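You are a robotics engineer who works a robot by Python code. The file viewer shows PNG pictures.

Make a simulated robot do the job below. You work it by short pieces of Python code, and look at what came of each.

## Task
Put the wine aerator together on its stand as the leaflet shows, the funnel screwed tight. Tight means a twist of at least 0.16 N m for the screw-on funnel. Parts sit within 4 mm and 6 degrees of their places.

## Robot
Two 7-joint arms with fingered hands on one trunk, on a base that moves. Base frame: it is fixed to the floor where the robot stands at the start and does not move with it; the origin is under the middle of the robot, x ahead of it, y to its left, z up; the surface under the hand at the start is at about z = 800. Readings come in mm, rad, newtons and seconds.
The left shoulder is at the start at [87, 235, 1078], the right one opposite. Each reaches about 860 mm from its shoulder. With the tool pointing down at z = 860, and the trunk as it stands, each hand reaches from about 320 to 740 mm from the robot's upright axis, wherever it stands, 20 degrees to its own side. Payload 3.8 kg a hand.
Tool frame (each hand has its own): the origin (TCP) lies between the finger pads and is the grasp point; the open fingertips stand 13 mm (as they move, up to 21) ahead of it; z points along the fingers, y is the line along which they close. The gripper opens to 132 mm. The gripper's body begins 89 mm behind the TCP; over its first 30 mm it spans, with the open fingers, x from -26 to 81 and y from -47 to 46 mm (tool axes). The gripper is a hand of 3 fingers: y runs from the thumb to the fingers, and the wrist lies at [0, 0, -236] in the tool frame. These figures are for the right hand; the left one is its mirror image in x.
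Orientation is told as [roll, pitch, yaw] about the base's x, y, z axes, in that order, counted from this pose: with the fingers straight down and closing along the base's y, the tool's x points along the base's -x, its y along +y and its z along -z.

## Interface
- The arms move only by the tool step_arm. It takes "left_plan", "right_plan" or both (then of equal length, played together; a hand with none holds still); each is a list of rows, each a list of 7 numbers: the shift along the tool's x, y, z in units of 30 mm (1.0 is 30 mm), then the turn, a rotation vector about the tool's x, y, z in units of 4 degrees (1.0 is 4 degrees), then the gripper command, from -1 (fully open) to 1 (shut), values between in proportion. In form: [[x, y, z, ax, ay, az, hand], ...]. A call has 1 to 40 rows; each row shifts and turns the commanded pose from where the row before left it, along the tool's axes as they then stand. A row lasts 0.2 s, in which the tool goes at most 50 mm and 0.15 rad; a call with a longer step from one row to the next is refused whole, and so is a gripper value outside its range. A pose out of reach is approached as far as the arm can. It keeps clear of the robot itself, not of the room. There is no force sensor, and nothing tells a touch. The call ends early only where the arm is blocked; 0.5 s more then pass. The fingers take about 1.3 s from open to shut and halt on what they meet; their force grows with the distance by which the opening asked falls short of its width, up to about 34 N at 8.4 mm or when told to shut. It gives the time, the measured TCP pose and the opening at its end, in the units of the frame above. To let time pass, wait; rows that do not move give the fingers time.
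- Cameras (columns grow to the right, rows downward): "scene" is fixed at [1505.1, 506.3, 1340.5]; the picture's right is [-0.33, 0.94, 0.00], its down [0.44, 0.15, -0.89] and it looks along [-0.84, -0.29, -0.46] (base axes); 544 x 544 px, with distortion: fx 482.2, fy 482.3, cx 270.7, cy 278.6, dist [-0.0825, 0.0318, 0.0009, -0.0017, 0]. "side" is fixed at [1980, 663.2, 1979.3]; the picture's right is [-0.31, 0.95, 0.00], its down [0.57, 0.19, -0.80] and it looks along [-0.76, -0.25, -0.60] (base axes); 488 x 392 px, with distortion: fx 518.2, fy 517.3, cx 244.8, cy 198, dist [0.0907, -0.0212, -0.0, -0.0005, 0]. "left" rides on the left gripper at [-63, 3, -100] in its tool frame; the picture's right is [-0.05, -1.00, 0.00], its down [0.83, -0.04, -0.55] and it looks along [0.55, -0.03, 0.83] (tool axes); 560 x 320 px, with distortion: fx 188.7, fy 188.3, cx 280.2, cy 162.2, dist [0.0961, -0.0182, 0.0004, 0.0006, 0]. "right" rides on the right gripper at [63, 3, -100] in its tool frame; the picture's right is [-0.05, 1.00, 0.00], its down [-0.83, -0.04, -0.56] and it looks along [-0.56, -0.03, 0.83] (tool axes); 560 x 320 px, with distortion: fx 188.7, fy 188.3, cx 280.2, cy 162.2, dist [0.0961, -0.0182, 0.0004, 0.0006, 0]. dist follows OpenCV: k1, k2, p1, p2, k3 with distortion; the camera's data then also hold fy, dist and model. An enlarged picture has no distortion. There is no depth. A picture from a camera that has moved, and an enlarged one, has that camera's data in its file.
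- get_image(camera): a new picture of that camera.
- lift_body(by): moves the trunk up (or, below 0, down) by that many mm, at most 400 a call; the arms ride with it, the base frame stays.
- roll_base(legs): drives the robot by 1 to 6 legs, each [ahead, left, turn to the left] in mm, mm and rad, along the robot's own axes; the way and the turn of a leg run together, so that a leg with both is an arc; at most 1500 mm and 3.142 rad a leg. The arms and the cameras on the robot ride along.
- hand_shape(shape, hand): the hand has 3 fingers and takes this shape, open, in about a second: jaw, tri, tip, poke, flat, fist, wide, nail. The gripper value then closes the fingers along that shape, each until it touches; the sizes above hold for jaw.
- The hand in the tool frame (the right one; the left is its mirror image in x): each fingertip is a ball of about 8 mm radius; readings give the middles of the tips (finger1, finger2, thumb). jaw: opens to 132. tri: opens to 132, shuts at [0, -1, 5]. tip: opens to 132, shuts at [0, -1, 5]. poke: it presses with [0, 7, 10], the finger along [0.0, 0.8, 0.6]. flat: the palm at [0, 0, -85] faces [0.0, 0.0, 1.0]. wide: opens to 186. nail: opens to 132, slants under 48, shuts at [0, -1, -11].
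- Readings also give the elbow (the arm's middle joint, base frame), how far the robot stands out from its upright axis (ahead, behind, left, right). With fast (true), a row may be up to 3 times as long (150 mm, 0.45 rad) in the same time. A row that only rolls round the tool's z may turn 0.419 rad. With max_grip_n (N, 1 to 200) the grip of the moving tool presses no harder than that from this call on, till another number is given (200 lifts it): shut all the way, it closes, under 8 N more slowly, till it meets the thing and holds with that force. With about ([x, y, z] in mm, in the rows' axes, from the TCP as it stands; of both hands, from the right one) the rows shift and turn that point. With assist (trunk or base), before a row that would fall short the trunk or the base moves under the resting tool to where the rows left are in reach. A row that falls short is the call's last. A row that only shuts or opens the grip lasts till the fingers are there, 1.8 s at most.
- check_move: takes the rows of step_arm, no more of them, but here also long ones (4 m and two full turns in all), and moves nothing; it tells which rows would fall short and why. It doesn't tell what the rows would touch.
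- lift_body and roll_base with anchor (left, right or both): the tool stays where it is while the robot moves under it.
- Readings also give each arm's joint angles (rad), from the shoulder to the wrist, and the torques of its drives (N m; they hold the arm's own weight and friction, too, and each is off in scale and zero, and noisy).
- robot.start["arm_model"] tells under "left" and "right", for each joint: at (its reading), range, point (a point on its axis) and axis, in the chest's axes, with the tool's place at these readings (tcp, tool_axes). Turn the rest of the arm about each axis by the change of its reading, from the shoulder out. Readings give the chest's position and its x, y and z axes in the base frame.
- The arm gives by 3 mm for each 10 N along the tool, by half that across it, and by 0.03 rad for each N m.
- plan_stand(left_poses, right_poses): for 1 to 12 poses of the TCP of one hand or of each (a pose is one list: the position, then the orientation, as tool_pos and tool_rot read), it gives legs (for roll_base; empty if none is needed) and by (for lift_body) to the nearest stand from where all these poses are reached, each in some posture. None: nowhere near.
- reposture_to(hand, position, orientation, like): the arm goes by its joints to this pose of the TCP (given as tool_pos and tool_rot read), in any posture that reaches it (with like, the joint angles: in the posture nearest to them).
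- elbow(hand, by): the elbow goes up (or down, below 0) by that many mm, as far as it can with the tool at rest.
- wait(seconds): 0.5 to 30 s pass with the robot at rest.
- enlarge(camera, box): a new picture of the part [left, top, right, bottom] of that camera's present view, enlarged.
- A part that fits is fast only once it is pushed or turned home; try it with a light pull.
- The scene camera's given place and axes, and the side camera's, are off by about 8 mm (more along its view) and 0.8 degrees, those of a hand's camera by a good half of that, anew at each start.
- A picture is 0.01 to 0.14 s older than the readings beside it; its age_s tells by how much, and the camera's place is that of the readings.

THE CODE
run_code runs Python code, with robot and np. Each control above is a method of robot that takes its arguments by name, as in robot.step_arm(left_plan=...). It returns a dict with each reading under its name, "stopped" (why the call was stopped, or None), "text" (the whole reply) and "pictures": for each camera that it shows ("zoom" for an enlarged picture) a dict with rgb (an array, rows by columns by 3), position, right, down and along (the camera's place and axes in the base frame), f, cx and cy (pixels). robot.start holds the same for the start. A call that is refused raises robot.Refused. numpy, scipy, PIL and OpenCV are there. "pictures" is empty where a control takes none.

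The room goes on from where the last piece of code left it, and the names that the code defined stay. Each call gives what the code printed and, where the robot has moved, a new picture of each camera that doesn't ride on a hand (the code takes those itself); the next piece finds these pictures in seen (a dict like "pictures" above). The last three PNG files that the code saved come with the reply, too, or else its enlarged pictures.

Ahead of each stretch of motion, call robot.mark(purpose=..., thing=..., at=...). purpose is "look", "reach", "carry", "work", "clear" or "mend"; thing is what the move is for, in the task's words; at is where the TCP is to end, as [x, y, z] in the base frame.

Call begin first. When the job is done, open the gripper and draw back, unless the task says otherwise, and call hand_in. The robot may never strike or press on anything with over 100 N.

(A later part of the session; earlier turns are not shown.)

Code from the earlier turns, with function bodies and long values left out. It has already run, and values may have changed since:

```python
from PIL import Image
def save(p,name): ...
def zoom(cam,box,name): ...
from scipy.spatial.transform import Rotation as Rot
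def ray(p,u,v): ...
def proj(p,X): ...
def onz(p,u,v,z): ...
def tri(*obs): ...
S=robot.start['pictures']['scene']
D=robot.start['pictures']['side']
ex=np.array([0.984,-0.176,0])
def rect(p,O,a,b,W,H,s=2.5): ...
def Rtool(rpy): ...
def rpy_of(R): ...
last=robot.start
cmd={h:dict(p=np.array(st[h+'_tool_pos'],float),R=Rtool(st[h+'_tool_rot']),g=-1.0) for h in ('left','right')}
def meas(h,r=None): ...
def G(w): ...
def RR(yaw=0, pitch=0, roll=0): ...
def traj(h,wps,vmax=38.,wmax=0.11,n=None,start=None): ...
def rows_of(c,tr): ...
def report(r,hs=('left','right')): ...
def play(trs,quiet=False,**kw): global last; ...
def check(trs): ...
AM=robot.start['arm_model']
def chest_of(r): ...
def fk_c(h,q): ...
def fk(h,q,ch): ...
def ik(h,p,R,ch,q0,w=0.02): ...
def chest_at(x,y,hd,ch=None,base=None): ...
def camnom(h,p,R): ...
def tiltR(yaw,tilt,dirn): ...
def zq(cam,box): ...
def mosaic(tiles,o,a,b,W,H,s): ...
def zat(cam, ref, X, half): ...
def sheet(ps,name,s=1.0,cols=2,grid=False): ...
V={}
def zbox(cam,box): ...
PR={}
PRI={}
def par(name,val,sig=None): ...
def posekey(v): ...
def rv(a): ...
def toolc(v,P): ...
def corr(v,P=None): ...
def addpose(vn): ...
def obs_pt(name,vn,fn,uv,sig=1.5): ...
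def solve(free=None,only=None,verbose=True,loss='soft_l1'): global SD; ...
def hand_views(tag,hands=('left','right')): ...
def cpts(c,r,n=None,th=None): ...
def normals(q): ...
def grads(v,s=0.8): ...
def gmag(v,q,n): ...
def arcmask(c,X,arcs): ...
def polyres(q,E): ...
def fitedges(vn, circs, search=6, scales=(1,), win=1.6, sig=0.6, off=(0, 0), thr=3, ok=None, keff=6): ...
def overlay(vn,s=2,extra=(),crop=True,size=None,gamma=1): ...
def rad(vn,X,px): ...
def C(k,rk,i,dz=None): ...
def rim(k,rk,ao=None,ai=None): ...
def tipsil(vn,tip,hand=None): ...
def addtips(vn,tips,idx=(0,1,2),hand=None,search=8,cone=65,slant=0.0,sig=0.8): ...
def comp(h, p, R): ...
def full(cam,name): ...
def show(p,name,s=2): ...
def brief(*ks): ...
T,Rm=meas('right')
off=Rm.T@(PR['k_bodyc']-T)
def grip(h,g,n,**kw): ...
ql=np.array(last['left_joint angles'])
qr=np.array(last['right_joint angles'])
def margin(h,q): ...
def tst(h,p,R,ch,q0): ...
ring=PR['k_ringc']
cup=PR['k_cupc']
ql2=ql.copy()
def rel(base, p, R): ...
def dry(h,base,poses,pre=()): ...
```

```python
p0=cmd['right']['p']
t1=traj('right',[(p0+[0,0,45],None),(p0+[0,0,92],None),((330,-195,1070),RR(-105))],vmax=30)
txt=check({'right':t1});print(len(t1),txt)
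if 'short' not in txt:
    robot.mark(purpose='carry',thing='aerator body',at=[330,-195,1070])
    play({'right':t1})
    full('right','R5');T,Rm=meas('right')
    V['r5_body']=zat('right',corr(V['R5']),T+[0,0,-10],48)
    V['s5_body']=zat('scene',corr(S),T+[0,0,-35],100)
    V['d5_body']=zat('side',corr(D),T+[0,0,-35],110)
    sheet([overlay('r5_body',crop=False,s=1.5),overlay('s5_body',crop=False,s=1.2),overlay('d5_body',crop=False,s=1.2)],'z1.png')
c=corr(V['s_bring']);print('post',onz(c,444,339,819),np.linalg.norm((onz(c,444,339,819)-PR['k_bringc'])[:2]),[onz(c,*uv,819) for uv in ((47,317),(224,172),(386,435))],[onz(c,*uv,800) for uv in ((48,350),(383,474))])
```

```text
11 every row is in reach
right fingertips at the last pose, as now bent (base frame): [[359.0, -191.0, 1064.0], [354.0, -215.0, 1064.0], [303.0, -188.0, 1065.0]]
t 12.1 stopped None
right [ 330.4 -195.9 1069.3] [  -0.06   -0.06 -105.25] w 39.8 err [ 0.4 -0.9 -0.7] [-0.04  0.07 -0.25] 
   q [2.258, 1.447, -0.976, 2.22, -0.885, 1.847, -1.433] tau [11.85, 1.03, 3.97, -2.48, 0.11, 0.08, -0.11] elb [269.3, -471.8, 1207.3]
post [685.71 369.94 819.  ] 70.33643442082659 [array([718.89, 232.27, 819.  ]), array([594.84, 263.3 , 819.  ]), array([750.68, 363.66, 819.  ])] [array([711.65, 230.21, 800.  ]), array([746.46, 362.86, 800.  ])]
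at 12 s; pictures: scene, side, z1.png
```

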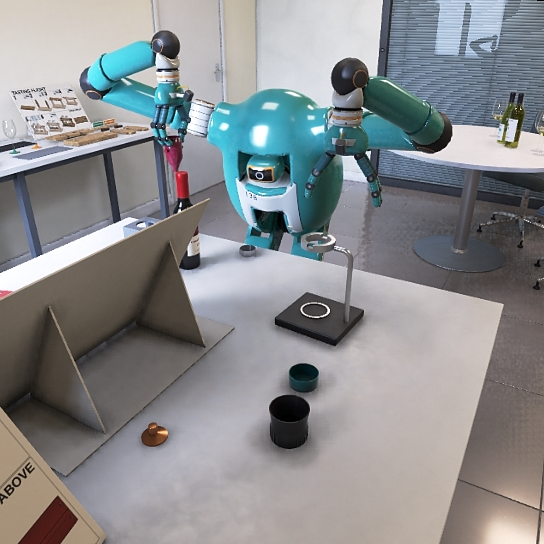

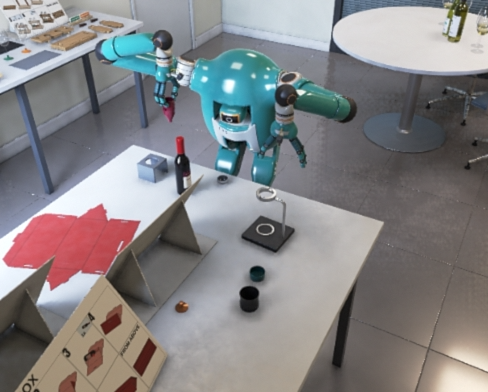

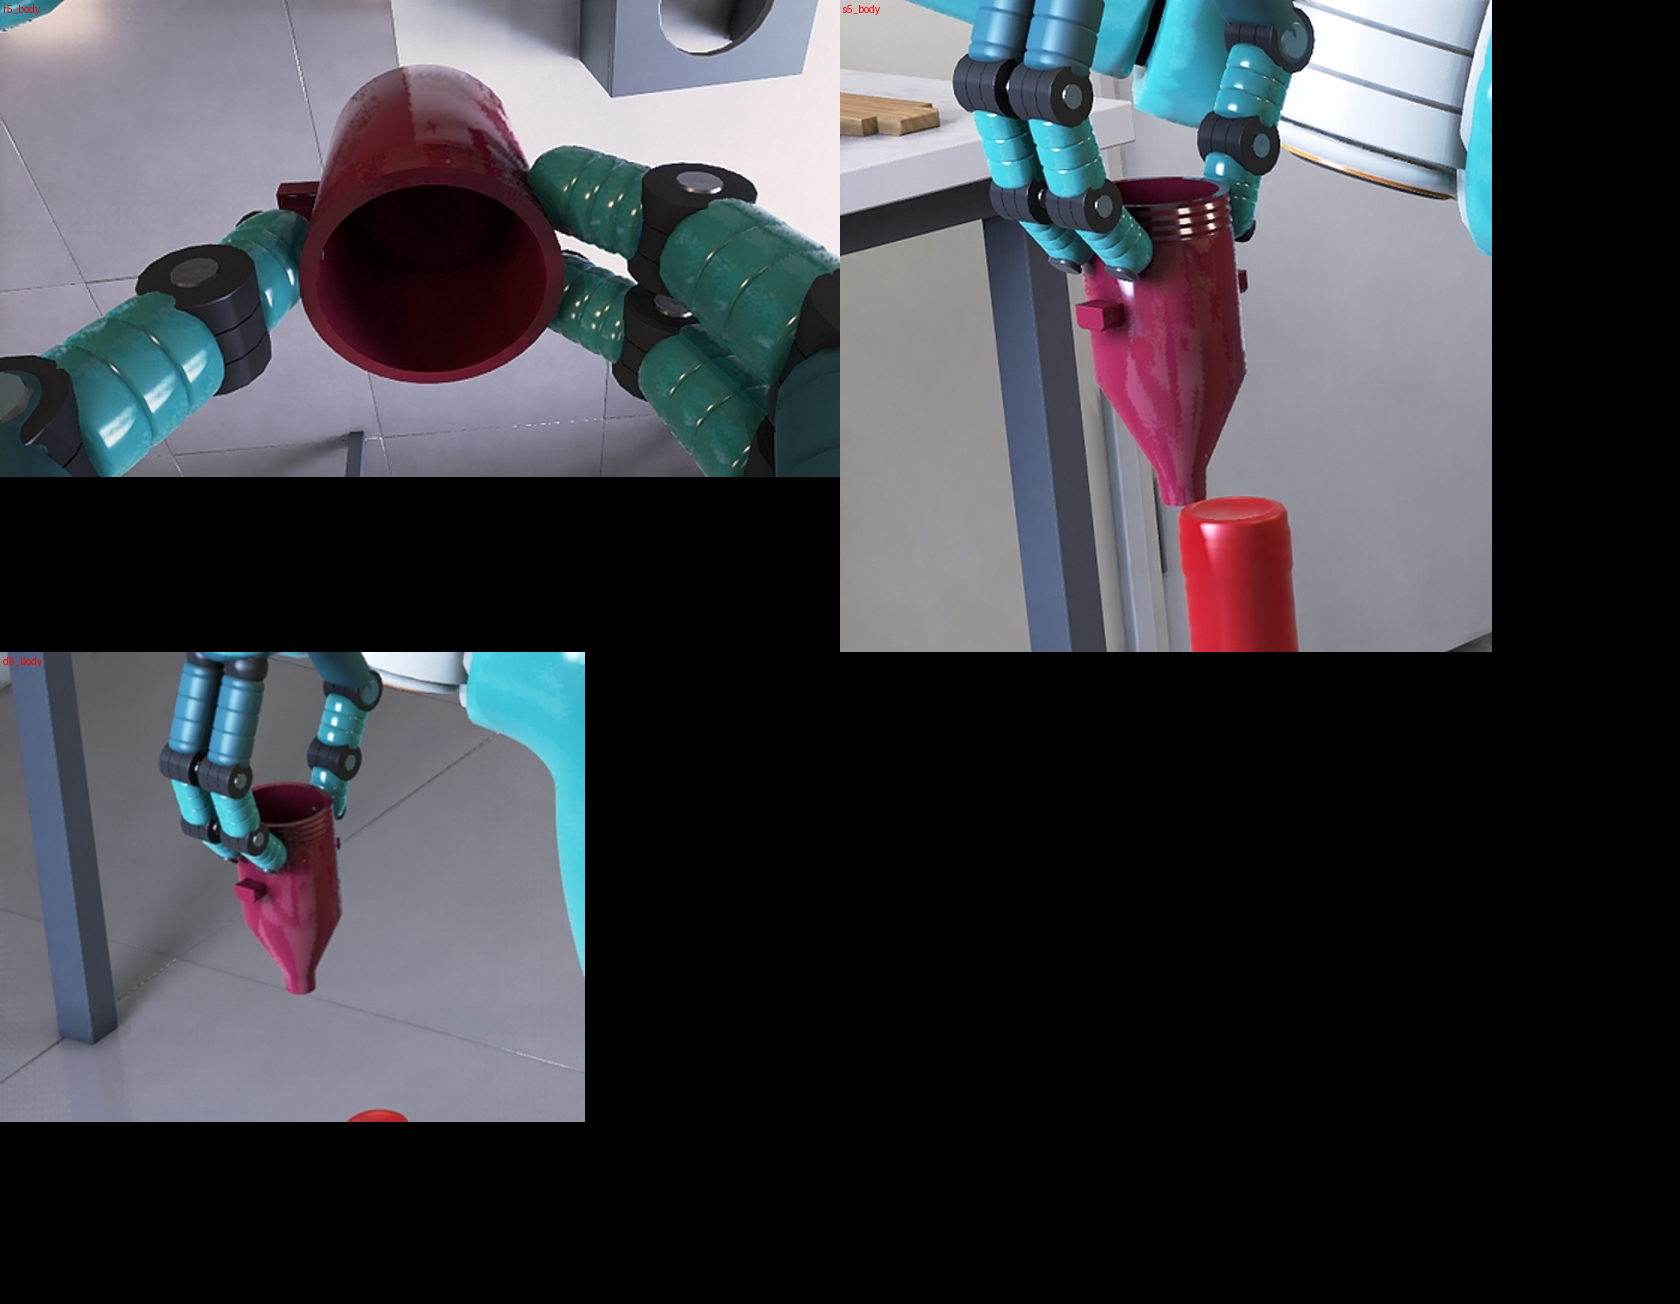

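```python
print(last['stands out'],last['chest position'],last['robot x, y, heading'])
print('feet',onz(corr(V['R2']),140,35,100),onz(corr(V['R2']),156,35,30),onz(corr(V['L0']),324,168,100),onz(corr(V['L0']),370,172,100))
def hd(a): return np.array([np.cos(np.radians(a)),np.sin(np.radians(a)),0])
def Rcup(phi,th=42): return tiltR(phi+180,th,phi)
ringxy=np.r_[ring[:2],0];cupxy=np.r_[cup[:2],0];Z=np.array([0,0,1.])
for base in [(165,280,0),(160,260,0),(165,280,5),(165,290,-5)]:
  for ph0,ph1 in ((-50,-8),(-45,0)):
    path=[(cupxy+822*Z-90*Rcup(ph0)[:,2],Rcup(ph0)),(cupxy+822*Z,Rcup(ph0)),(cupxy+920*Z,Rcup(ph0)),(np.array([760,330,1030]),Rcup(-35)),(ringxy-50*hd(ph1)+1030*Z,Rcup(-15)),(ringxy-80*hd(ph1)+980*Z,Rcup(ph1)),(ringxy-70*hd(ph1)+925*Z,Rcup(ph1)),(ringxy+850*Z,Rcup(ph1)),(ringxy+842*Z,Rcup(ph1)),(ringxy-60*hd(ph1)+900*Z,Rcup(ph1))]
    print(base,ph0,ph1,dry('left',base,path,pre=[((560,280,980),tiltR(60,20,-50))]))
  print('   R',dry('right',base,[((ring[0],ring[1],1095),RR(-105)),((ring[0],ring[1],1005),RR(-105))]))
```

```text
[606.0, 280.0, 547.0, 539.0] [40.7, 0.4, 1073.2] [-1.9, 0.5, -0.0]
feet [-99.07 -57.76 100.  ] [-73.82 -62.3   30.  ] [-136.55    2.94  100.  ] [-151.67 -300.47  100.  ]
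(165, 280, 0) -50 -8 row 7, 8, 9, 11 (row 7: joint 6, 7 at its end (1 is at the shoulder); short by 59.0 mm and 0.122 rad; another 
(165, 280, 0) -45 0 row 7, 8, 9, 11 (row 7: joint 6, 7 at its end (1 is at the shoulder); short by 59.0 mm and 0.279 rad; another 
   R ok
(160, 260, 0) -50 -8 row 7, 8, 11 (row 7: joint 6, 7 at its end (1 is at the shoulder); short by 48.0 mm and 0.087 rad; another pos
(160, 260, 0) -45 0 row 7, 8, 9, 11 (row 7: joint 6, 7 at its end (1 is at the shoulder); short by 54.0 mm and 0.244 rad; another 
   R ok
(165, 280, 5) -50 -8 row 7, 8, 11 (row 7: joint 6, 7 at its end (1 is at the shoulder); short by 40.0 mm and 0.087 rad; another pos
(165, 280, 5) -45 0 row 7, 8, 9, 11 (row 7: joint 6, 7 at its end (1 is at the shoulder); short by 49.0 mm and 0.227 rad; another 
   R ok
(165, 290, -5) -50 -8 row 6, 7, 8, 9, 11 (row 6: joint 6, 7 at its end (1 is at the shoulder); short by 12.0 mm and 0.035 rad; anoth
(165, 290, -5) -45 0 row 6, 7, 8, 9, 10, 11 (row 6: joint 6, 7 at its end (1 is at the shoulder); short by 14.0 mm and 0.035 rad; a
   R ok
at 12 s; pictures: scene, side
```

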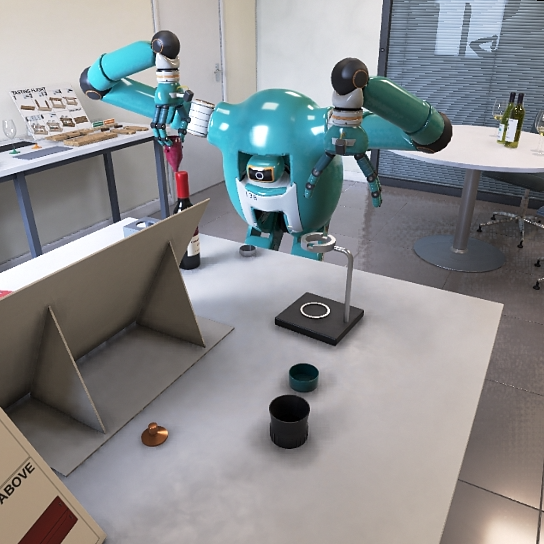

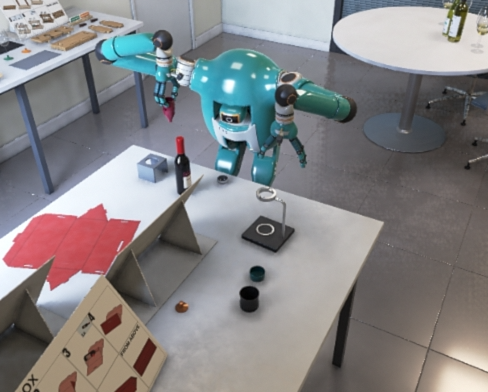

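```python
def intool(vn,u,v,axis,val):
    c=corr(V[vn]);T,R=toolc(V[vn],PR);o,d=ray(c,u,v);o=R.T@(o-T);d=R.T@d
    return o+d*(val-o[axis])/d[axis]
print('w78',intool('R2',375/2,329/2,0,11),intool('R2',245/2,425/2,0,12))
print('w64',intool('r3_body',125/1.5,230/1.5,0,11))
print('w40',intool('r5_body',195/1.5,271/1.5,0,11),intool('r5_body',5/1.5,395/1.5,0,12))
T,Rm,_=V['s1_right']['hand']
for a,b in (((222,246),(212,197)),((248,296),(231,227)),((213,252),(202,201))):
    X,e=tri((corr(V['s1_right']),*a),(corr(V['d1_right']),*b));print(Rm.T@(X-T),e)
def cuppath(ph0,ph1):
    return [(cupxy+822*Z-90*Rcup(ph0)[:,2],Rcup(ph0)),(cupxy+822*Z,Rcup(ph0)),(cupxy+920*Z,Rcup(ph0)),(np.array([760,330,1030]),Rcup(-40)),(ringxy-50*hd(ph1)+1030*Z,Rcup(-35)),(ringxy-80*hd(ph1)+980*Z,Rcup(-30)),(ringxy-70*hd(ph1)+925*Z,Rcup(ph1-5)),(ringxy+850*Z,Rcup(ph1)),(ringxy+842*Z,Rcup(ph1)),(ringxy-60*hd(ph1)+900*Z,Rcup(ph1))]
for base in [(130,200,0),(130,200,10),(140,230,10),(110,230,5),(100,260,0),(150,170,10),(150,170,0)]:
  for ph0,ph1 in ((-45,-10),(-45,-18)):
    print(base,ph0,ph1,dry('left',base,cuppath(ph0,ph1),pre=[((560,280,980),tiltR(60,20,-50))]))
```

```text
w78 [ 11.   -50.18 -18.62] [ 12.   -59.01 -49.77]
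w64 [ 11.   -44.99 -18.83]
w40 [ 11.   -36.28 -16.6 ] [ 12.   -51.31 -44.31]
[ -43.1     8.87 -132.17] [1.1, 1.1]
[ -27.49   -5.68 -107.78] [1.7, 1.7]
[ -47.19    0.57 -133.06] [0.3, 0.3]
(130, 200, 0) -45 -10 ok
(130, 200, 0) -45 -18 ok
(130, 200, 10) -45 -10 ok
(130, 200, 10) -45 -18 ok
(140, 230, 10) -45 -10 ok
(140, 230, 10) -45 -18 ok
(110, 230, 5) -45 -10 ok
(110, 230, 5) -45 -18 ok
(100, 260, 0) -45 -10 ok
(100, 260, 0) -45 -18 ok
(150, 170, 10) -45 -10 ok
(150, 170, 10) -45 -18 ok
(150, 170, 0) -45 -10 row 7, 8, 9, 11 (row 7: joint 4 at its end (1 is at the shoulder); short by 17.0 mm and 0.017 rad; another pos
(150, 170, 0) -45 -18 row 7, 8, 9, 11 (row 7: joint 4 at its end (1 is at the shoulder); short by 16.0 mm and 0.017 rad; another pos
at 12 s; pictures: scene, side
```

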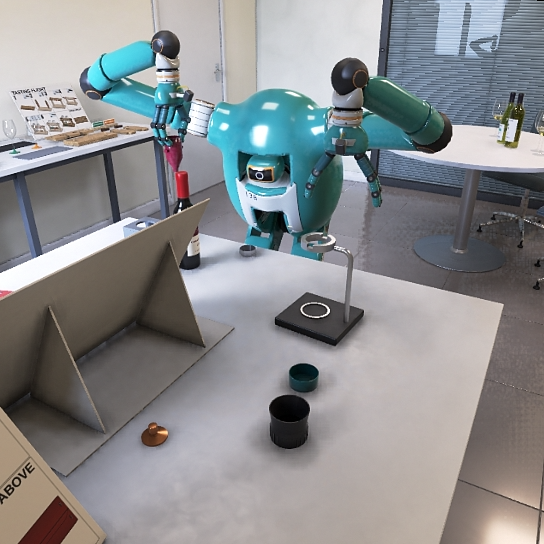

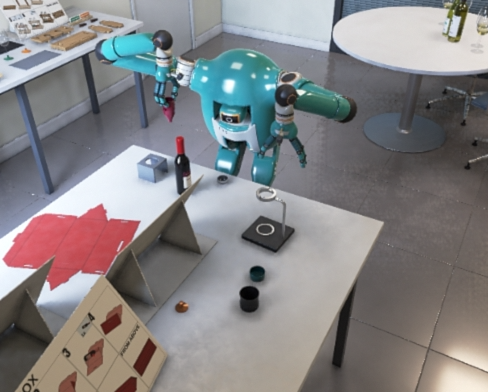

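```python
def resync(r,old):
    # carry the commanded poses along with the robot
    global last
    for h in cmd:
        T0,Ra=meas(h,old);T1,Rb=meas(h,r)
        dR=Rot.from_euler('z',r['robot x, y, heading'][2]-old['robot x, y, heading'][2]).as_matrix()
        cmd[h]['p']=T1+dR@(cmd[h]['p']-T0);cmd[h]['R']=Rb@Ra.T@cmd[h]['R']
    last=r
def drive(legs,**kw):
    old=last;r=robot.roll_base(legs=[[float(x) for x in l] for l in legs],**kw);resync(r,old)
    print(r['stopped'],r['robot x, y, heading'],r['stands out'],r['chest position']);report(r);return r
print(dry('left',(115,230,0),cuppath(-45,-12),pre=[((560,280,980),tiltR(60,20,-50))]))
robot.mark(purpose='reach',thing='drip cup',at=[871,337,822])
r=drive([[117,230,0]])
full('left','L6');full('right','R6');show(V['L6'],'left.png');show(V['R6'],'right.png')
```

```text
ok
None [115.0, 227.8, -0.002] [606.0, 280.0, 547.0, 539.0] [156.1, 230.2, 1075.1]
t 15.0 stopped None
left [ 633.6  543.5 1020. ] [0.   0.   0.06] w 131.9 err [ 0.2 -0.1 -0.2] [0. 0. 0.] 
   q [1.806, 1.346, -0.775, 1.609, -1.431, 2.011, -0.827] tau [13.2, 4.62, 5.63, -0.76, -0.17, 0.28, 0.04] elb [418.4, 703.2, 1125.9]
right [ 446.2   35.3 1070. ] [  -0.23    0.06 -105.25] w 39.8 err [ 0.4 -0.9 -0.7] [-0.04  0.07 -0.25] 
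   q [2.257, 1.445, -0.976, 2.218, -0.885, 1.848, -1.435] tau [12.17, 2.4, 3.67, -2.31, 0.02, 0.06, -0.08] elb [383.7, -239.9, 1204.1]
at 15 s; pictures: scene, side, left.png, right.png
```

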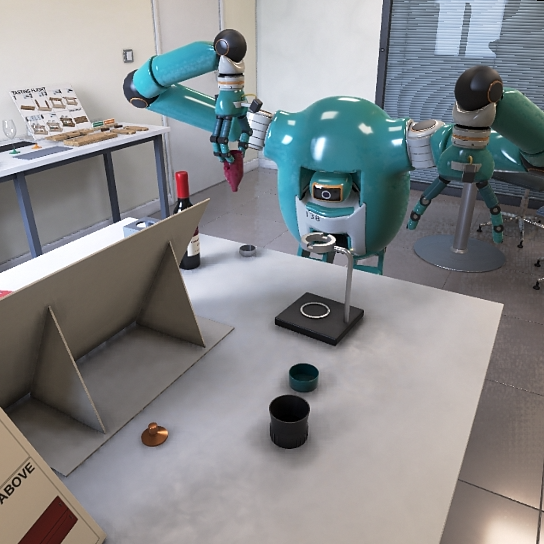

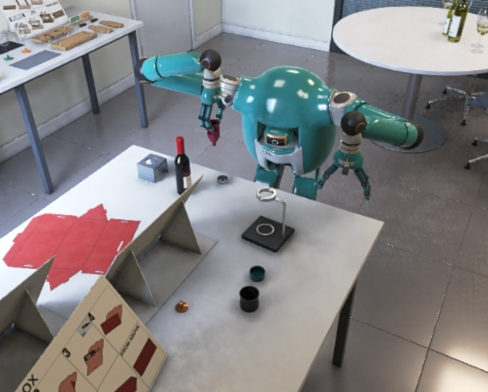

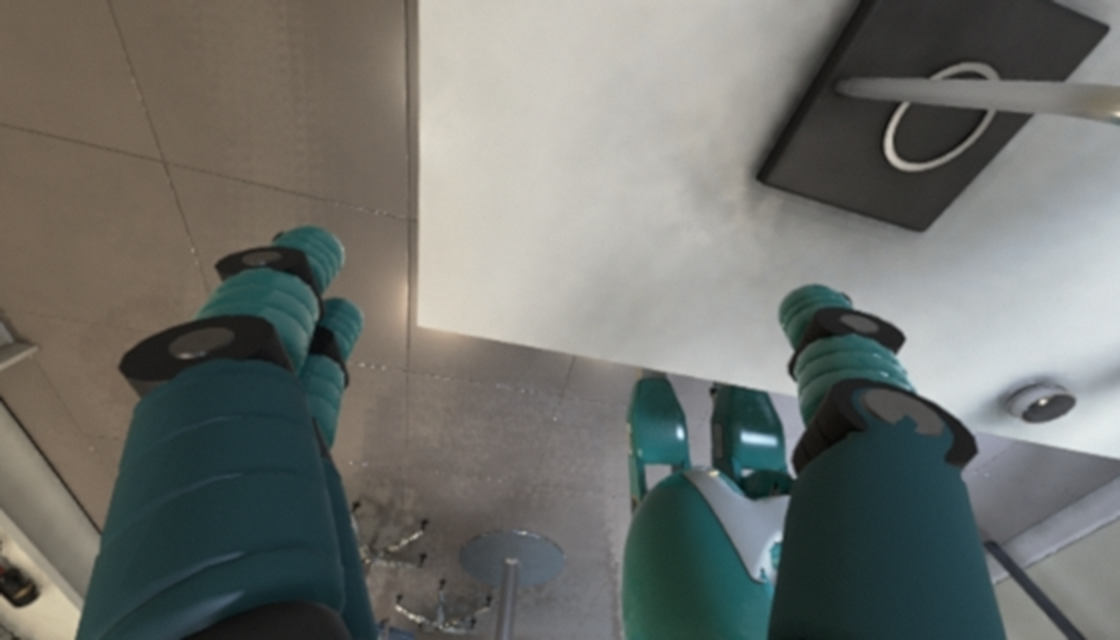

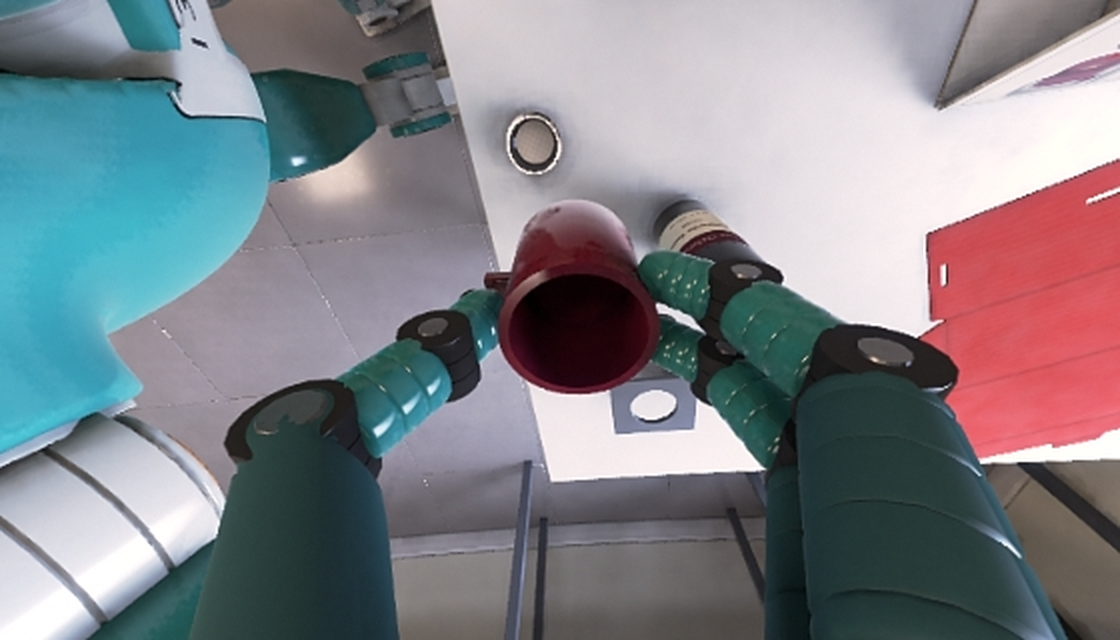

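```python
V['l6_bring']=zat('left',corr(V['L6']),PR['k_bringc'],55)
V['l6_sieve']=zat('left',corr(V['L6']),PR['k_sievec'],60)
V['r6_sieve']=zat('right',corr(V['R6']),PR['k_sievec'],52)
print(fitedges('l6_bring',rim('k_bringc','r_bring'),14),fitedges('l6_sieve',rim('k_sievec','r_sieve'),14),fitedges('r6_sieve',rim('k_sievec','r_sieve'),10))
par('k_tc',(469,683,800));PRI['k_tc']=(np.array([469,683,800.]),np.array([50,50,2.]))
obs_pt('k_tc','L6','k_tc',(209,162.8),.7);obs_pt('k_tc','L0','k_tc',(36.7,93),.7);obs_pt('k_tc','S','k_tc',(503.5,304),.7)
solve(verbose=False);brief('cam_scene','cam_left','cam_right','k_bringc','k_ringc','k_cupc','k_sievec','k_tc',posekey(V['L6']),posekey(V['R6']))
sheet([overlay(v,size=450) for v in ('l6_bring','l6_sieve','r6_sieve')],'z1.png',cols=3)
```

```text
(1, array([ 0., -8.])) (1, array([6., 1.])) (1, array([ 7., -4.]))
cam_scene [-6.92 -8.84 -3.75 -0.09 -0.15  0.08] +- [1.29 1.86 1.52 0.07 0.07 0.08]
cam_left [ 0.74  1.25  0.98 -0.24 -0.22  0.31] +- [0.93 0.91 1.06 0.12 0.17 0.11]
cam_right [ 0.79 -2.51  4.2   0.61  0.03 -0.39] +- [0.45 0.48 0.65 0.08 0.08 0.09]
k_bringc [671.13 301.52 822.42] +- [0.69 0.67 0.8 ]
k_ringc [671.41 301.65 979.65] +- [0.73 0.7  0.74]
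k_cupc [876.3  336.16 824.86] +- [0.76 0.9  0.9 ]
k_sievec [419.96  52.28 818.97] +- [0.53 0.42 0.75]
k_tc [476.   684.05 800.43] +- [1.81 1.51 1.4 ]
pose_left_634_544_1020 [-0.11 -0.09  0.1   0.01  0.   -0.  ] +- [0.45 0.45 0.47 0.05 0.06 0.05]
pose_right_446_35_1070 [-0.93  0.17 -0.06  0.01  0.04  0.  ] +- [0.54 0.39 0.46 0.06 0.06 0.06]
at 15 s; pictures: z1.png
```

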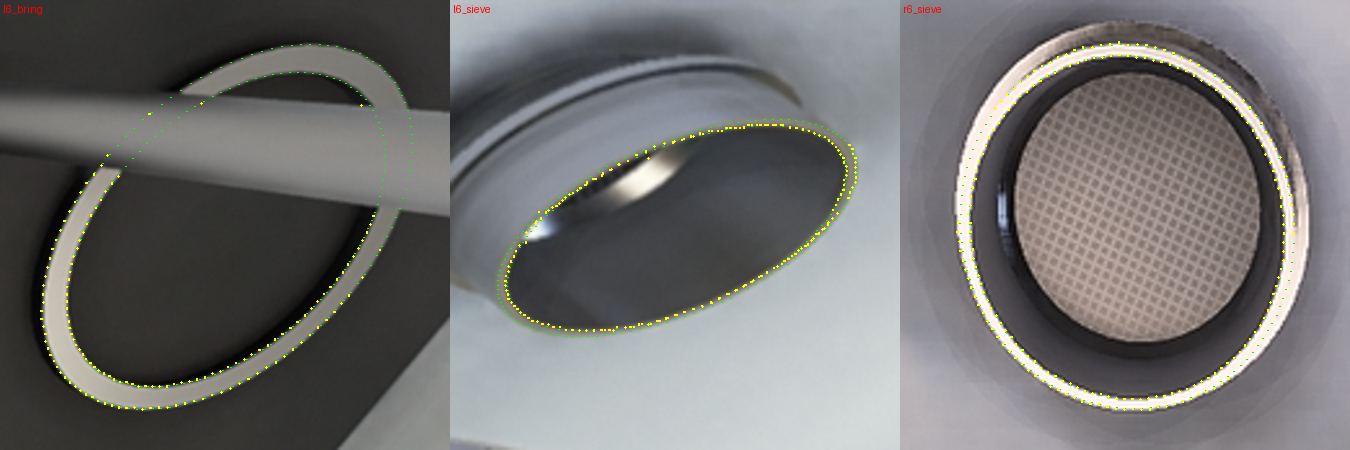

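```python
STAND=['st1'];BASEP={'st1':np.array([115,230,0.])};par('st1',np.zeros(3),[2.5,2.5,.2])
for k in ('L6','R6','l6_bring','l6_sieve','r6_sieve'): V[k]['st']='st1'
def to_true(T,R,stn,P=None):
    if not stn: return T,R
    d=(P or PR)[stn];Rz=rv([0,0,d[2]]);b=BASEP[stn]
    return Rz@(T-b)+b+[d[0],d[1],0],Rz@R
def to_read(X,stn=None):
    stn=stn or STAND[0];d=PR[stn];Rz=rv([0,0,-d[2]]);b=BASEP[stn]
    return Rz@(np.array(X)-b-[d[0],d[1],0])+b
def toolc(v,P):
    T,R=v['tool'];k=posekey(v)
    if k in P: T,R=T+P[k][:3],rv(P[k][3:])@R
    return to_true(T,R,v.get('st'),P)
_zat,_zbox,_full=zat,zbox,full
def _tag(p):
    p['st']=STAND[0];p['tools']={h:meas(h) for h in('left','right')};return p
def zat(*a): return _tag(_zat(*a))
def zbox(*a): return _tag(_zbox(*a))
def full(*a): return _tag(_full(*a))
solve(verbose=False);brief('st1','cam_scene','cam_left','cam_right','k_bringc','k_ringc','k_cupc','k_sievec','k_tc')
print(to_read(PR['k_cupc']),to_read(PR['k_bringc']))
cup=to_read(PR['k_cupc']);cupxy=np.r_[cup[:2],0]
Rp=Rcup(-45);pre=cupxy+821*Z-75*Rp[:,2]+10*Z
t1=traj('left',[((740,480,975),tiltR(80,25,-45),G(105)),(pre,Rp,G(80))],wmax=0.125)
print(len(t1),check({'left':t1}))
ch=chest_of(last);q=np.array(last['left_joint angles'])
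for w in t1[::3]+[dict(p=cupxy+821*Z,R=Rp)]:
    q,e,_,pts=ik('left',w['p'],w['R'],ch,q);print(w['p'],'elbow',pts[3],'wrist',pts[5],q[4:])
```

```text
st1 [-1.76  0.04 -0.04] +- [0.77 0.98 0.12]
cam_scene [-9.2  -7.13 -3.6  -0.06 -0.15  0.2 ] +- [2.27 2.18 1.27 0.07 0.07 0.09]
cam_left [ 1.24  1.57  0.94 -0.26 -0.17  0.18] +- [1.03 1.07 1.13 0.12 0.17 0.13]
cam_right [ 0.83 -2.69  4.11  0.57  0.1  -0.48] +- [0.44 0.5  0.68 0.08 0.08 0.1 ]
k_bringc [669.66 301.95 822.76] +- [1.03 0.93 0.8 ]
k_ringc [669.92 301.97 979.9 ] +- [1.08 0.95 0.71]
k_cupc [874.65 336.98 825.21] +- [1.28 1.17 0.86]
k_sievec [419.2   52.36 819.21] +- [0.6  0.54 0.77]
k_tc [474.14 683.82 801.01] +- [1.98 1.92 1.49]
[876.34 337.48 825.21] [671.37 302.3  822.76]
22 every row is in reach
left fingertips at the last pose, as now bent (base frame): [[785.0, 324.0, 875.0], [797.0, 312.0, 891.0], [896.0, 424.0, 883.0]]
[ 634.84  543.41 1020.18] elbow [ 391.45  705.75 1188.98] wrist [ 634.65  545.28 1256.52] [-1.24  1.76 -0.87]
[ 655.1   537.05 1016.61] elbow [ 391.87  704.48 1191.2 ] wrist [ 648.38  562.97 1251.44] [-1.18  1.66 -0.63]
[ 681.56  522.18 1006.19] elbow [ 396.9   704.81 1180.67] wrist [ 658.81  571.51 1236.22] [-1.17  1.54 -0.31]
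[710.78 501.75 991.17] elbow [ 403.88  704.43 1166.06] wrist [ 665.06  566.73 1213.77] [-1.2   1.39  0.06]
[742.19 478.34 973.76] elbow [ 414.77  700.05 1149.84] wrist [ 671.15  550.63 1187.27] [-1.29  1.24  0.47]
[777.14 445.85 947.78] elbow [ 435.46  686.01 1124.74] wrist [ 695.16  539.58 1148.67] [-1.3   1.1   0.78]
[816.08 402.21 911.33] elbow [ 459.39  662.36 1093.17] wrist [ 716.76  510.04 1096.73] [-1.38  0.92  1.15]
[840.85 372.96 886.74] elbow [ 474.42  641.46 1072.11] wrist [ 729.05  484.86 1062.36] [-1.45  0.81  1.38]
[876.34 337.48 821.  ] elbow [ 500.2   584.65 1032.4 ] wrist [764.54 449.37 996.62] [-1.45  0.75  1.26]
at 15 s; pictures: scene, side
```

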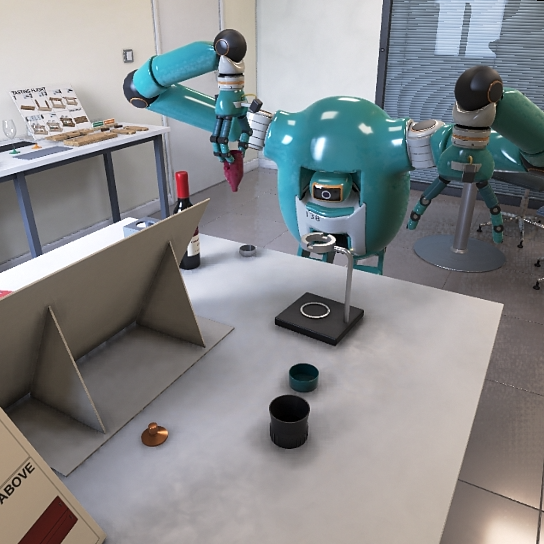

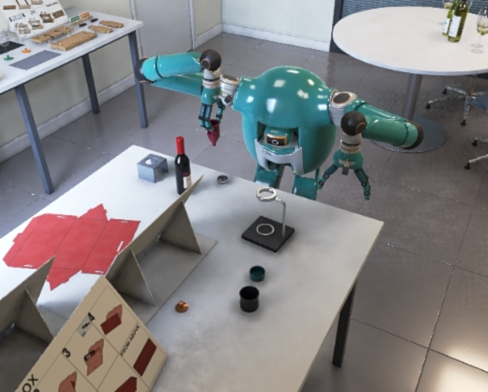

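```python
robot.mark(purpose='reach',thing='drip cup',at=[876,337,821])
last=robot.hand_shape(shape='tip',hand='left');print(last['left_fingertips'],last['left_gripper_width'],last['left_shape'])
play({'left':t1});print(last['left_fingertips'])
full('left','L7');show(V['L7'],'left.png')
T,Rm=meas('left')
V['s7_left']=zat('scene',corr(S),T-90*Rm[:,2],170)
V['l7_cup']=zat('left',corr(V['L7']),PR['k_cupc']-[0,0,10],42)
sheet([overlay('s7_left',crop=False,s=1.3),overlay('l7_cup',crop=False,s=1.5,extra=[cpts(PR['k_cupc'],24.7)])],'z1.png')
```

```text
[[-11.5, 73.8, 5.3], [12.4, 74.2, 5.1], [0.6, -74.7, 4.4]] 131.9 tip
t 20.7 stopped None
left [841.5 373.1 886. ] [ -0.34  41.94 134.76] w 79.5 err [ 0.65  0.14 -0.74] [ 0.22 -0.14 -0.01] 
   q [1.655, 1.016, -1.002, 1.314, -1.588, 0.918, 1.395] tau [16.41, 6.33, 6.1, 0.11, -0.12, -0.38, 0.08] elb [473.5, 638.0, 1044.4]
[[-11.7, 47.9, 5.2], [12.3, 48.3, 5.0], [-0.1, -49.5, 4.0]]
at 21 s; pictures: scene, side, left.png, z1.png
```

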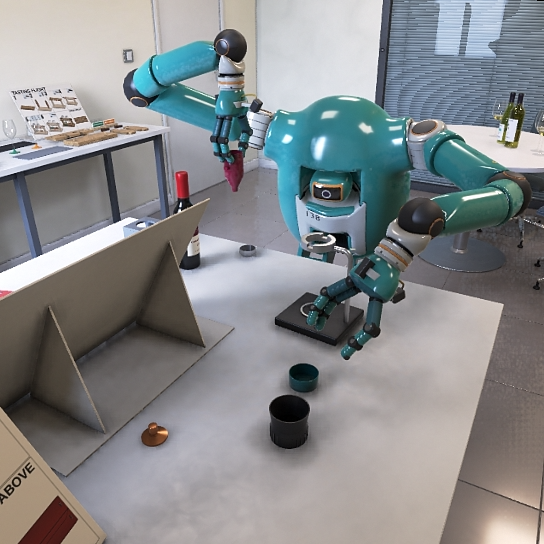

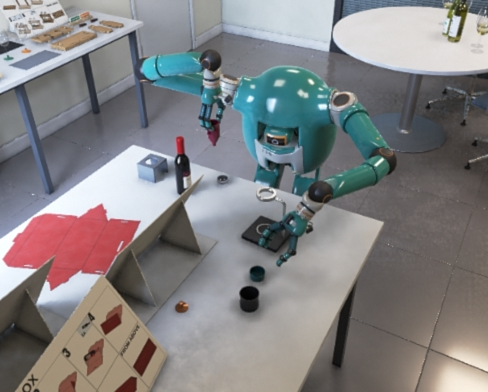

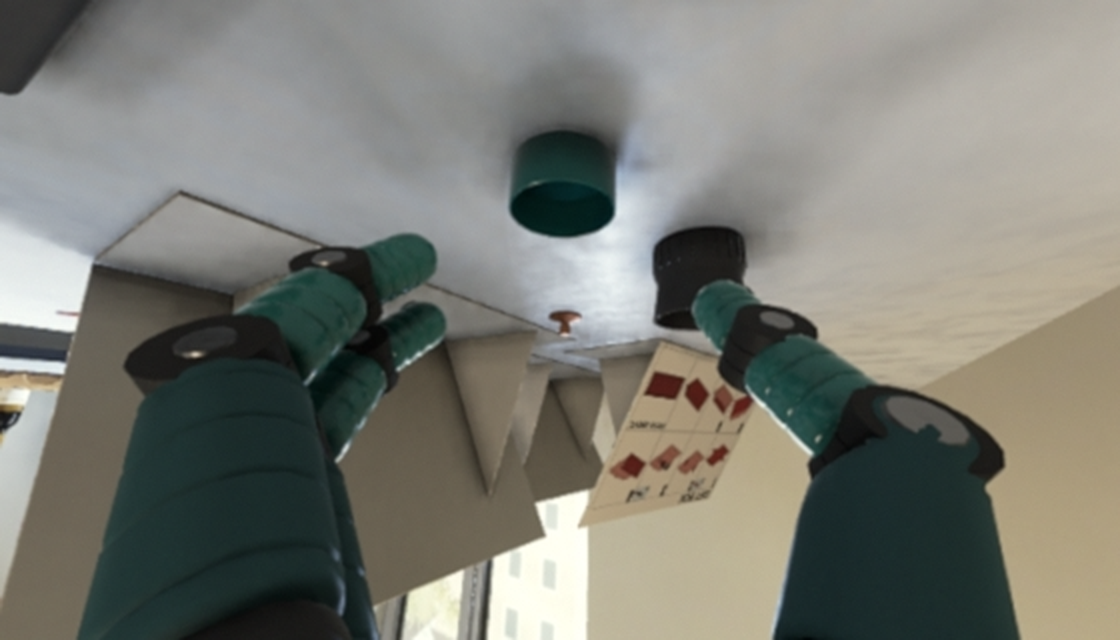

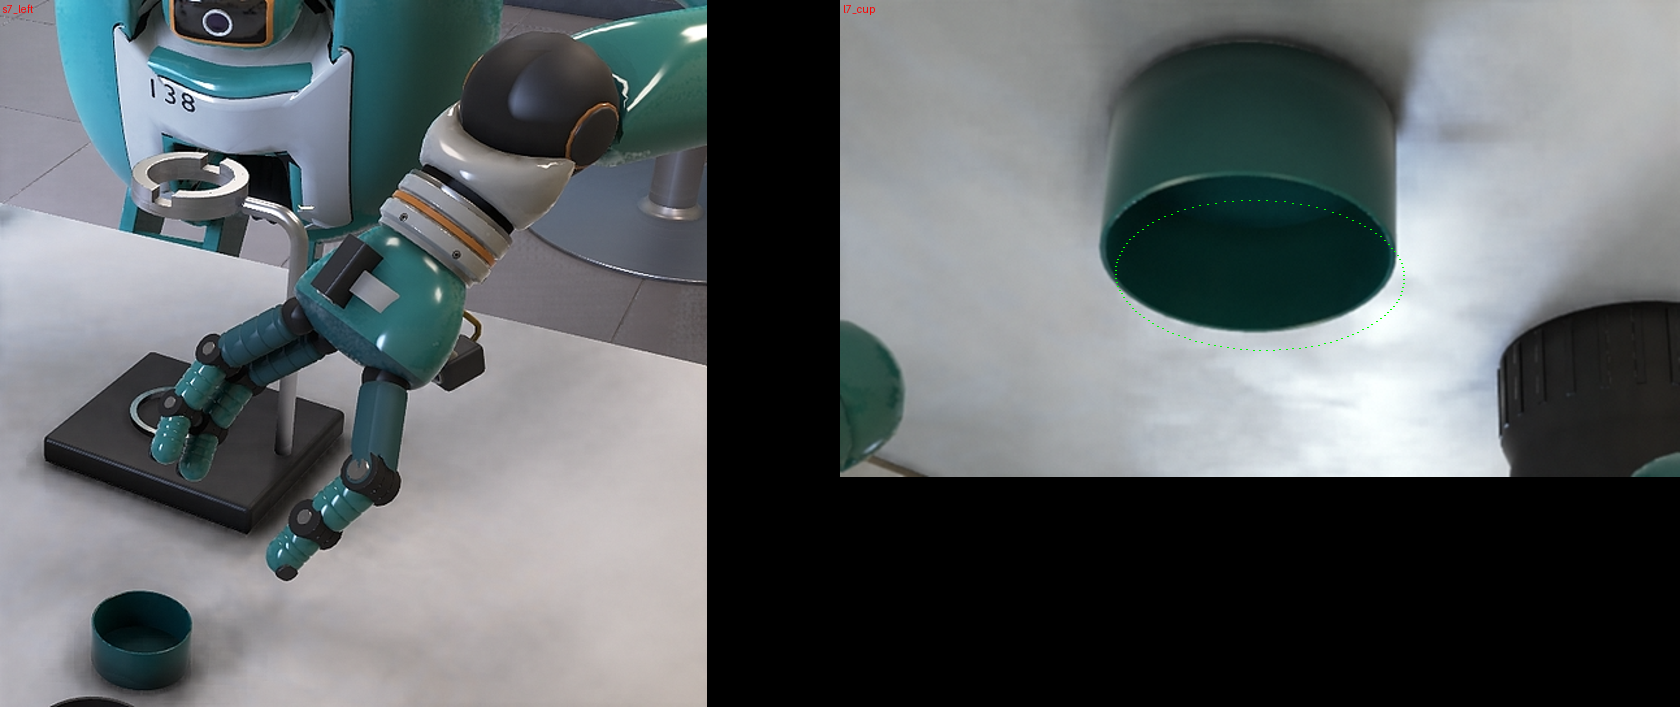

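```python
print(fitedges('l7_cup',rim('k_cupc','r_cup'),8,off=(-8,-15),scales=(1,1.02,1.04)))
par('zt',[800.],1.0)
def Cz(k,rk,i,zk): return lambda P:cpts(np.r_[P[k][:2],P[zk][0]],P[rk][i])
solve(verbose=False)
print(fitedges('l7_cup',{'cup_bot':(Cz('k_cupc','r_cup',0,'zt'),[(-60,60)])},4),fitedges('s_cup2',{'cup_bot':(Cz('k_cupc','r_cup',0,'zt'),[(-60,60)])},4))
V['l7_t1']=zbox('left',[165,108,240,190]);V['l7_t2']=zbox('left',[330,130,400,180])
ftl=last['left_fingertips']
addtips('l7_t1',ftl,(0,1),slant=.6,cone=80,search=20);addtips('l7_t2',ftl,(2,),slant=.6,cone=80,search=22)
for k in PR:
    if k.startswith('tip_'): PRI[k]=(PRI[k][0],np.full(3,1.0))
solve(verbose=False);brief('st1','cam_scene','cam_left','cam_right','k_bringc','k_ringc','k_cupc','zt','r_cup')
print(to_read(PR['k_cupc']),to_read(PR['k_bringc']))
V['l7_diff']=zbox('left',[255,145,311,177])
V['s_diff2']=zat('scene',corr(S),[1067,165,810],50)
T,Rm=to_true(*meas('left'),'st1');c=corr(V['s7_left'])
sheet([overlay(v,size=450) for v in ('l7_cup','l7_t1','l7_t2')]+[overlay('s7_left',extra=[cpts(T+Rm@t,8,T-c['position']) for t in ftl],size=450),overlay('l7_diff',crop=False,s=1),overlay('s_diff2',crop=False,s=1)],'z1.png',cols=3)
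```

```text
(1.02, array([0., 0.]))
(1, array([ 0., -1.])) (1, array([0., 0.]))
l7_t1 0 (1, array([ 2., -6.])); l7_t1 1 (1, array([ 4., -8.])); l7_t2 2 (1, array([-12., -12.])); st1 [-1.96 -0.34 -0.07] +- [0.77 0.96 0.1 ]
cam_scene [-12.13  -6.39  -5.53  -0.07  -0.09   0.3 ] +- [1.64 1.82 1.33 0.07 0.07 0.08]
cam_left [ 2.43  0.47  1.43 -0.35  0.08  0.03] +- [0.55 0.48 0.58 0.1  0.12 0.08]
cam_right [ 0.52 -2.97  4.26  0.61  0.17 -0.55] +- [0.42 0.48 0.61 0.07 0.08 0.09]
k_bringc [667.82 301.39 822.46] +- [0.8  0.66 0.53]
k_ringc [668.18 301.43 979.35] +- [0.84 0.68 0.51]
k_cupc [872.38 336.73 824.68] +- [0.93 0.87 0.55]
zt [800.36] +- [0.57]
r_cup [24.76 23.97] +- [0.07 0.07]
[874.22 337.97 824.68] [669.7  302.38 822.46]
at 21 s; pictures: z1.png
```

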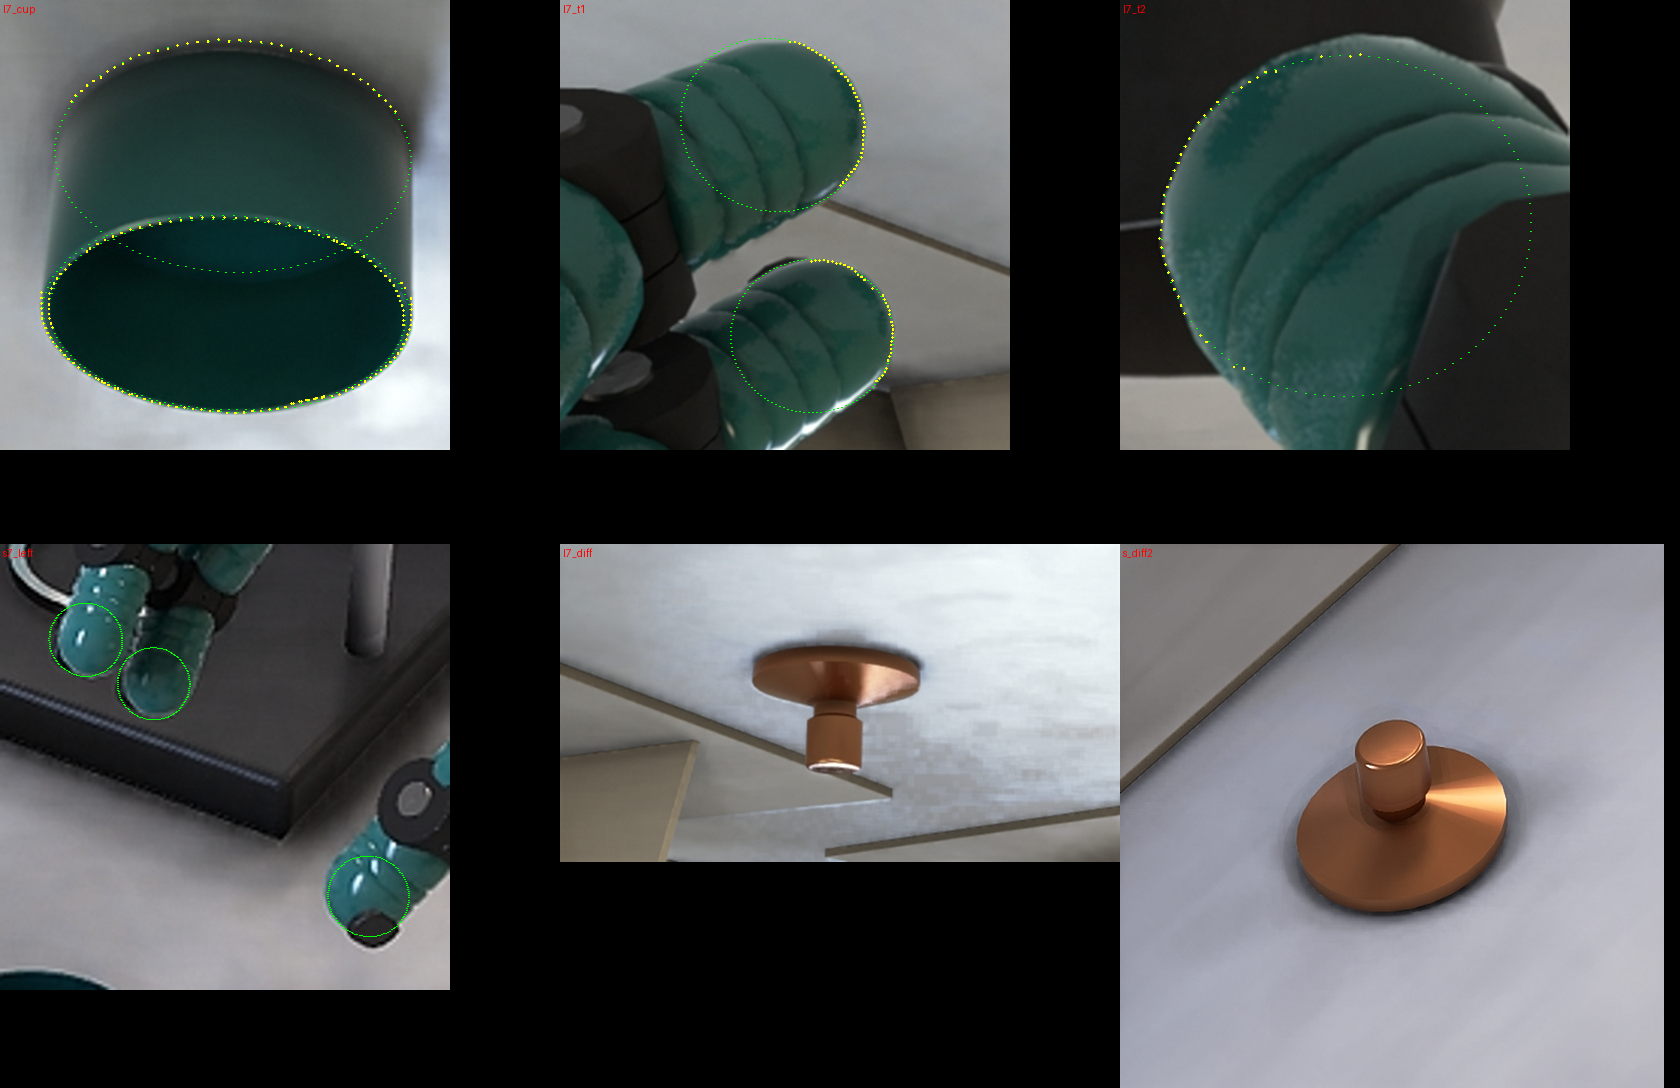

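```python
cup=to_read(PR['k_cupc']);cupxy=np.r_[cup[:2],0];TH=39
Rg=Rcup(-45,TH);pg=cupxy+(800.4+17.6)*Z-5*Rg[:,2]-0.4*Rg[:,1]
pc,Rc=comp('left',pg,Rg)
play({'left':traj('left',[(pc-12*Rg[:,2]+10*Z,Rc,G(70)),(pc,Rc,G(66))],vmax=20)})
T,Rm=meas('left');print('want',pg,[T+Rm@t for t in last['left_fingertips']])
full('left','L8');V['l8_cup']=zat('left',corr(V['L8']),PR['k_cupc']-[0,0,10],42)
print(fitedges('l8_cup',rim('k_cupc','r_cup'),8),fitedges('l8_cup',{'cup_bot':(Cz('k_cupc','r_cup',0,'zt'),[(-50,50)])},6))
solve(verbose=False);brief('cam_left','k_cupc','zt');print(to_read(PR['k_cupc']))
V['s8_cup']=zat('scene',corr(S),PR['k_cupc'],70)
sheet([overlay('l8_cup',crop=False,s=1.5),overlay('s8_cup',crop=False,s=1.2)],'z1.png')
```

```text
t 22.4 stopped None
left [871.8 340.6 821.9] [  0.57  39.19 135.22] w 65.1 err [ 0.17  0.26 -0.72] [-0.23  0.04 -0.15] 
   q [1.667, 0.796, -1.044, 1.016, -1.595, 0.894, 1.269] tau [18.83, 5.08, 5.75, 0.4, 0.11, -0.18, -0.01] elb [498.5, 577.8, 1015.4]
want [872.28 340.48 821.89] [array([838.44, 316.02, 811.04]), array([851.35, 302.5 , 825.77]), array([902.94, 367.11, 817.85])]
(1, array([ 1., -5.])) (1, array([ 0., -1.]))
cam_left [ 2.2   0.53  0.91 -0.39  0.07  0.04] +- [0.48 0.43 0.56 0.09 0.11 0.08]
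k_cupc [872.97 336.74 824.16] +- [0.9  0.86 0.53]
zt [800.06] +- [0.54]
[874.63 337.59 824.16]
at 22 s; pictures: scene, side, z1.png
```

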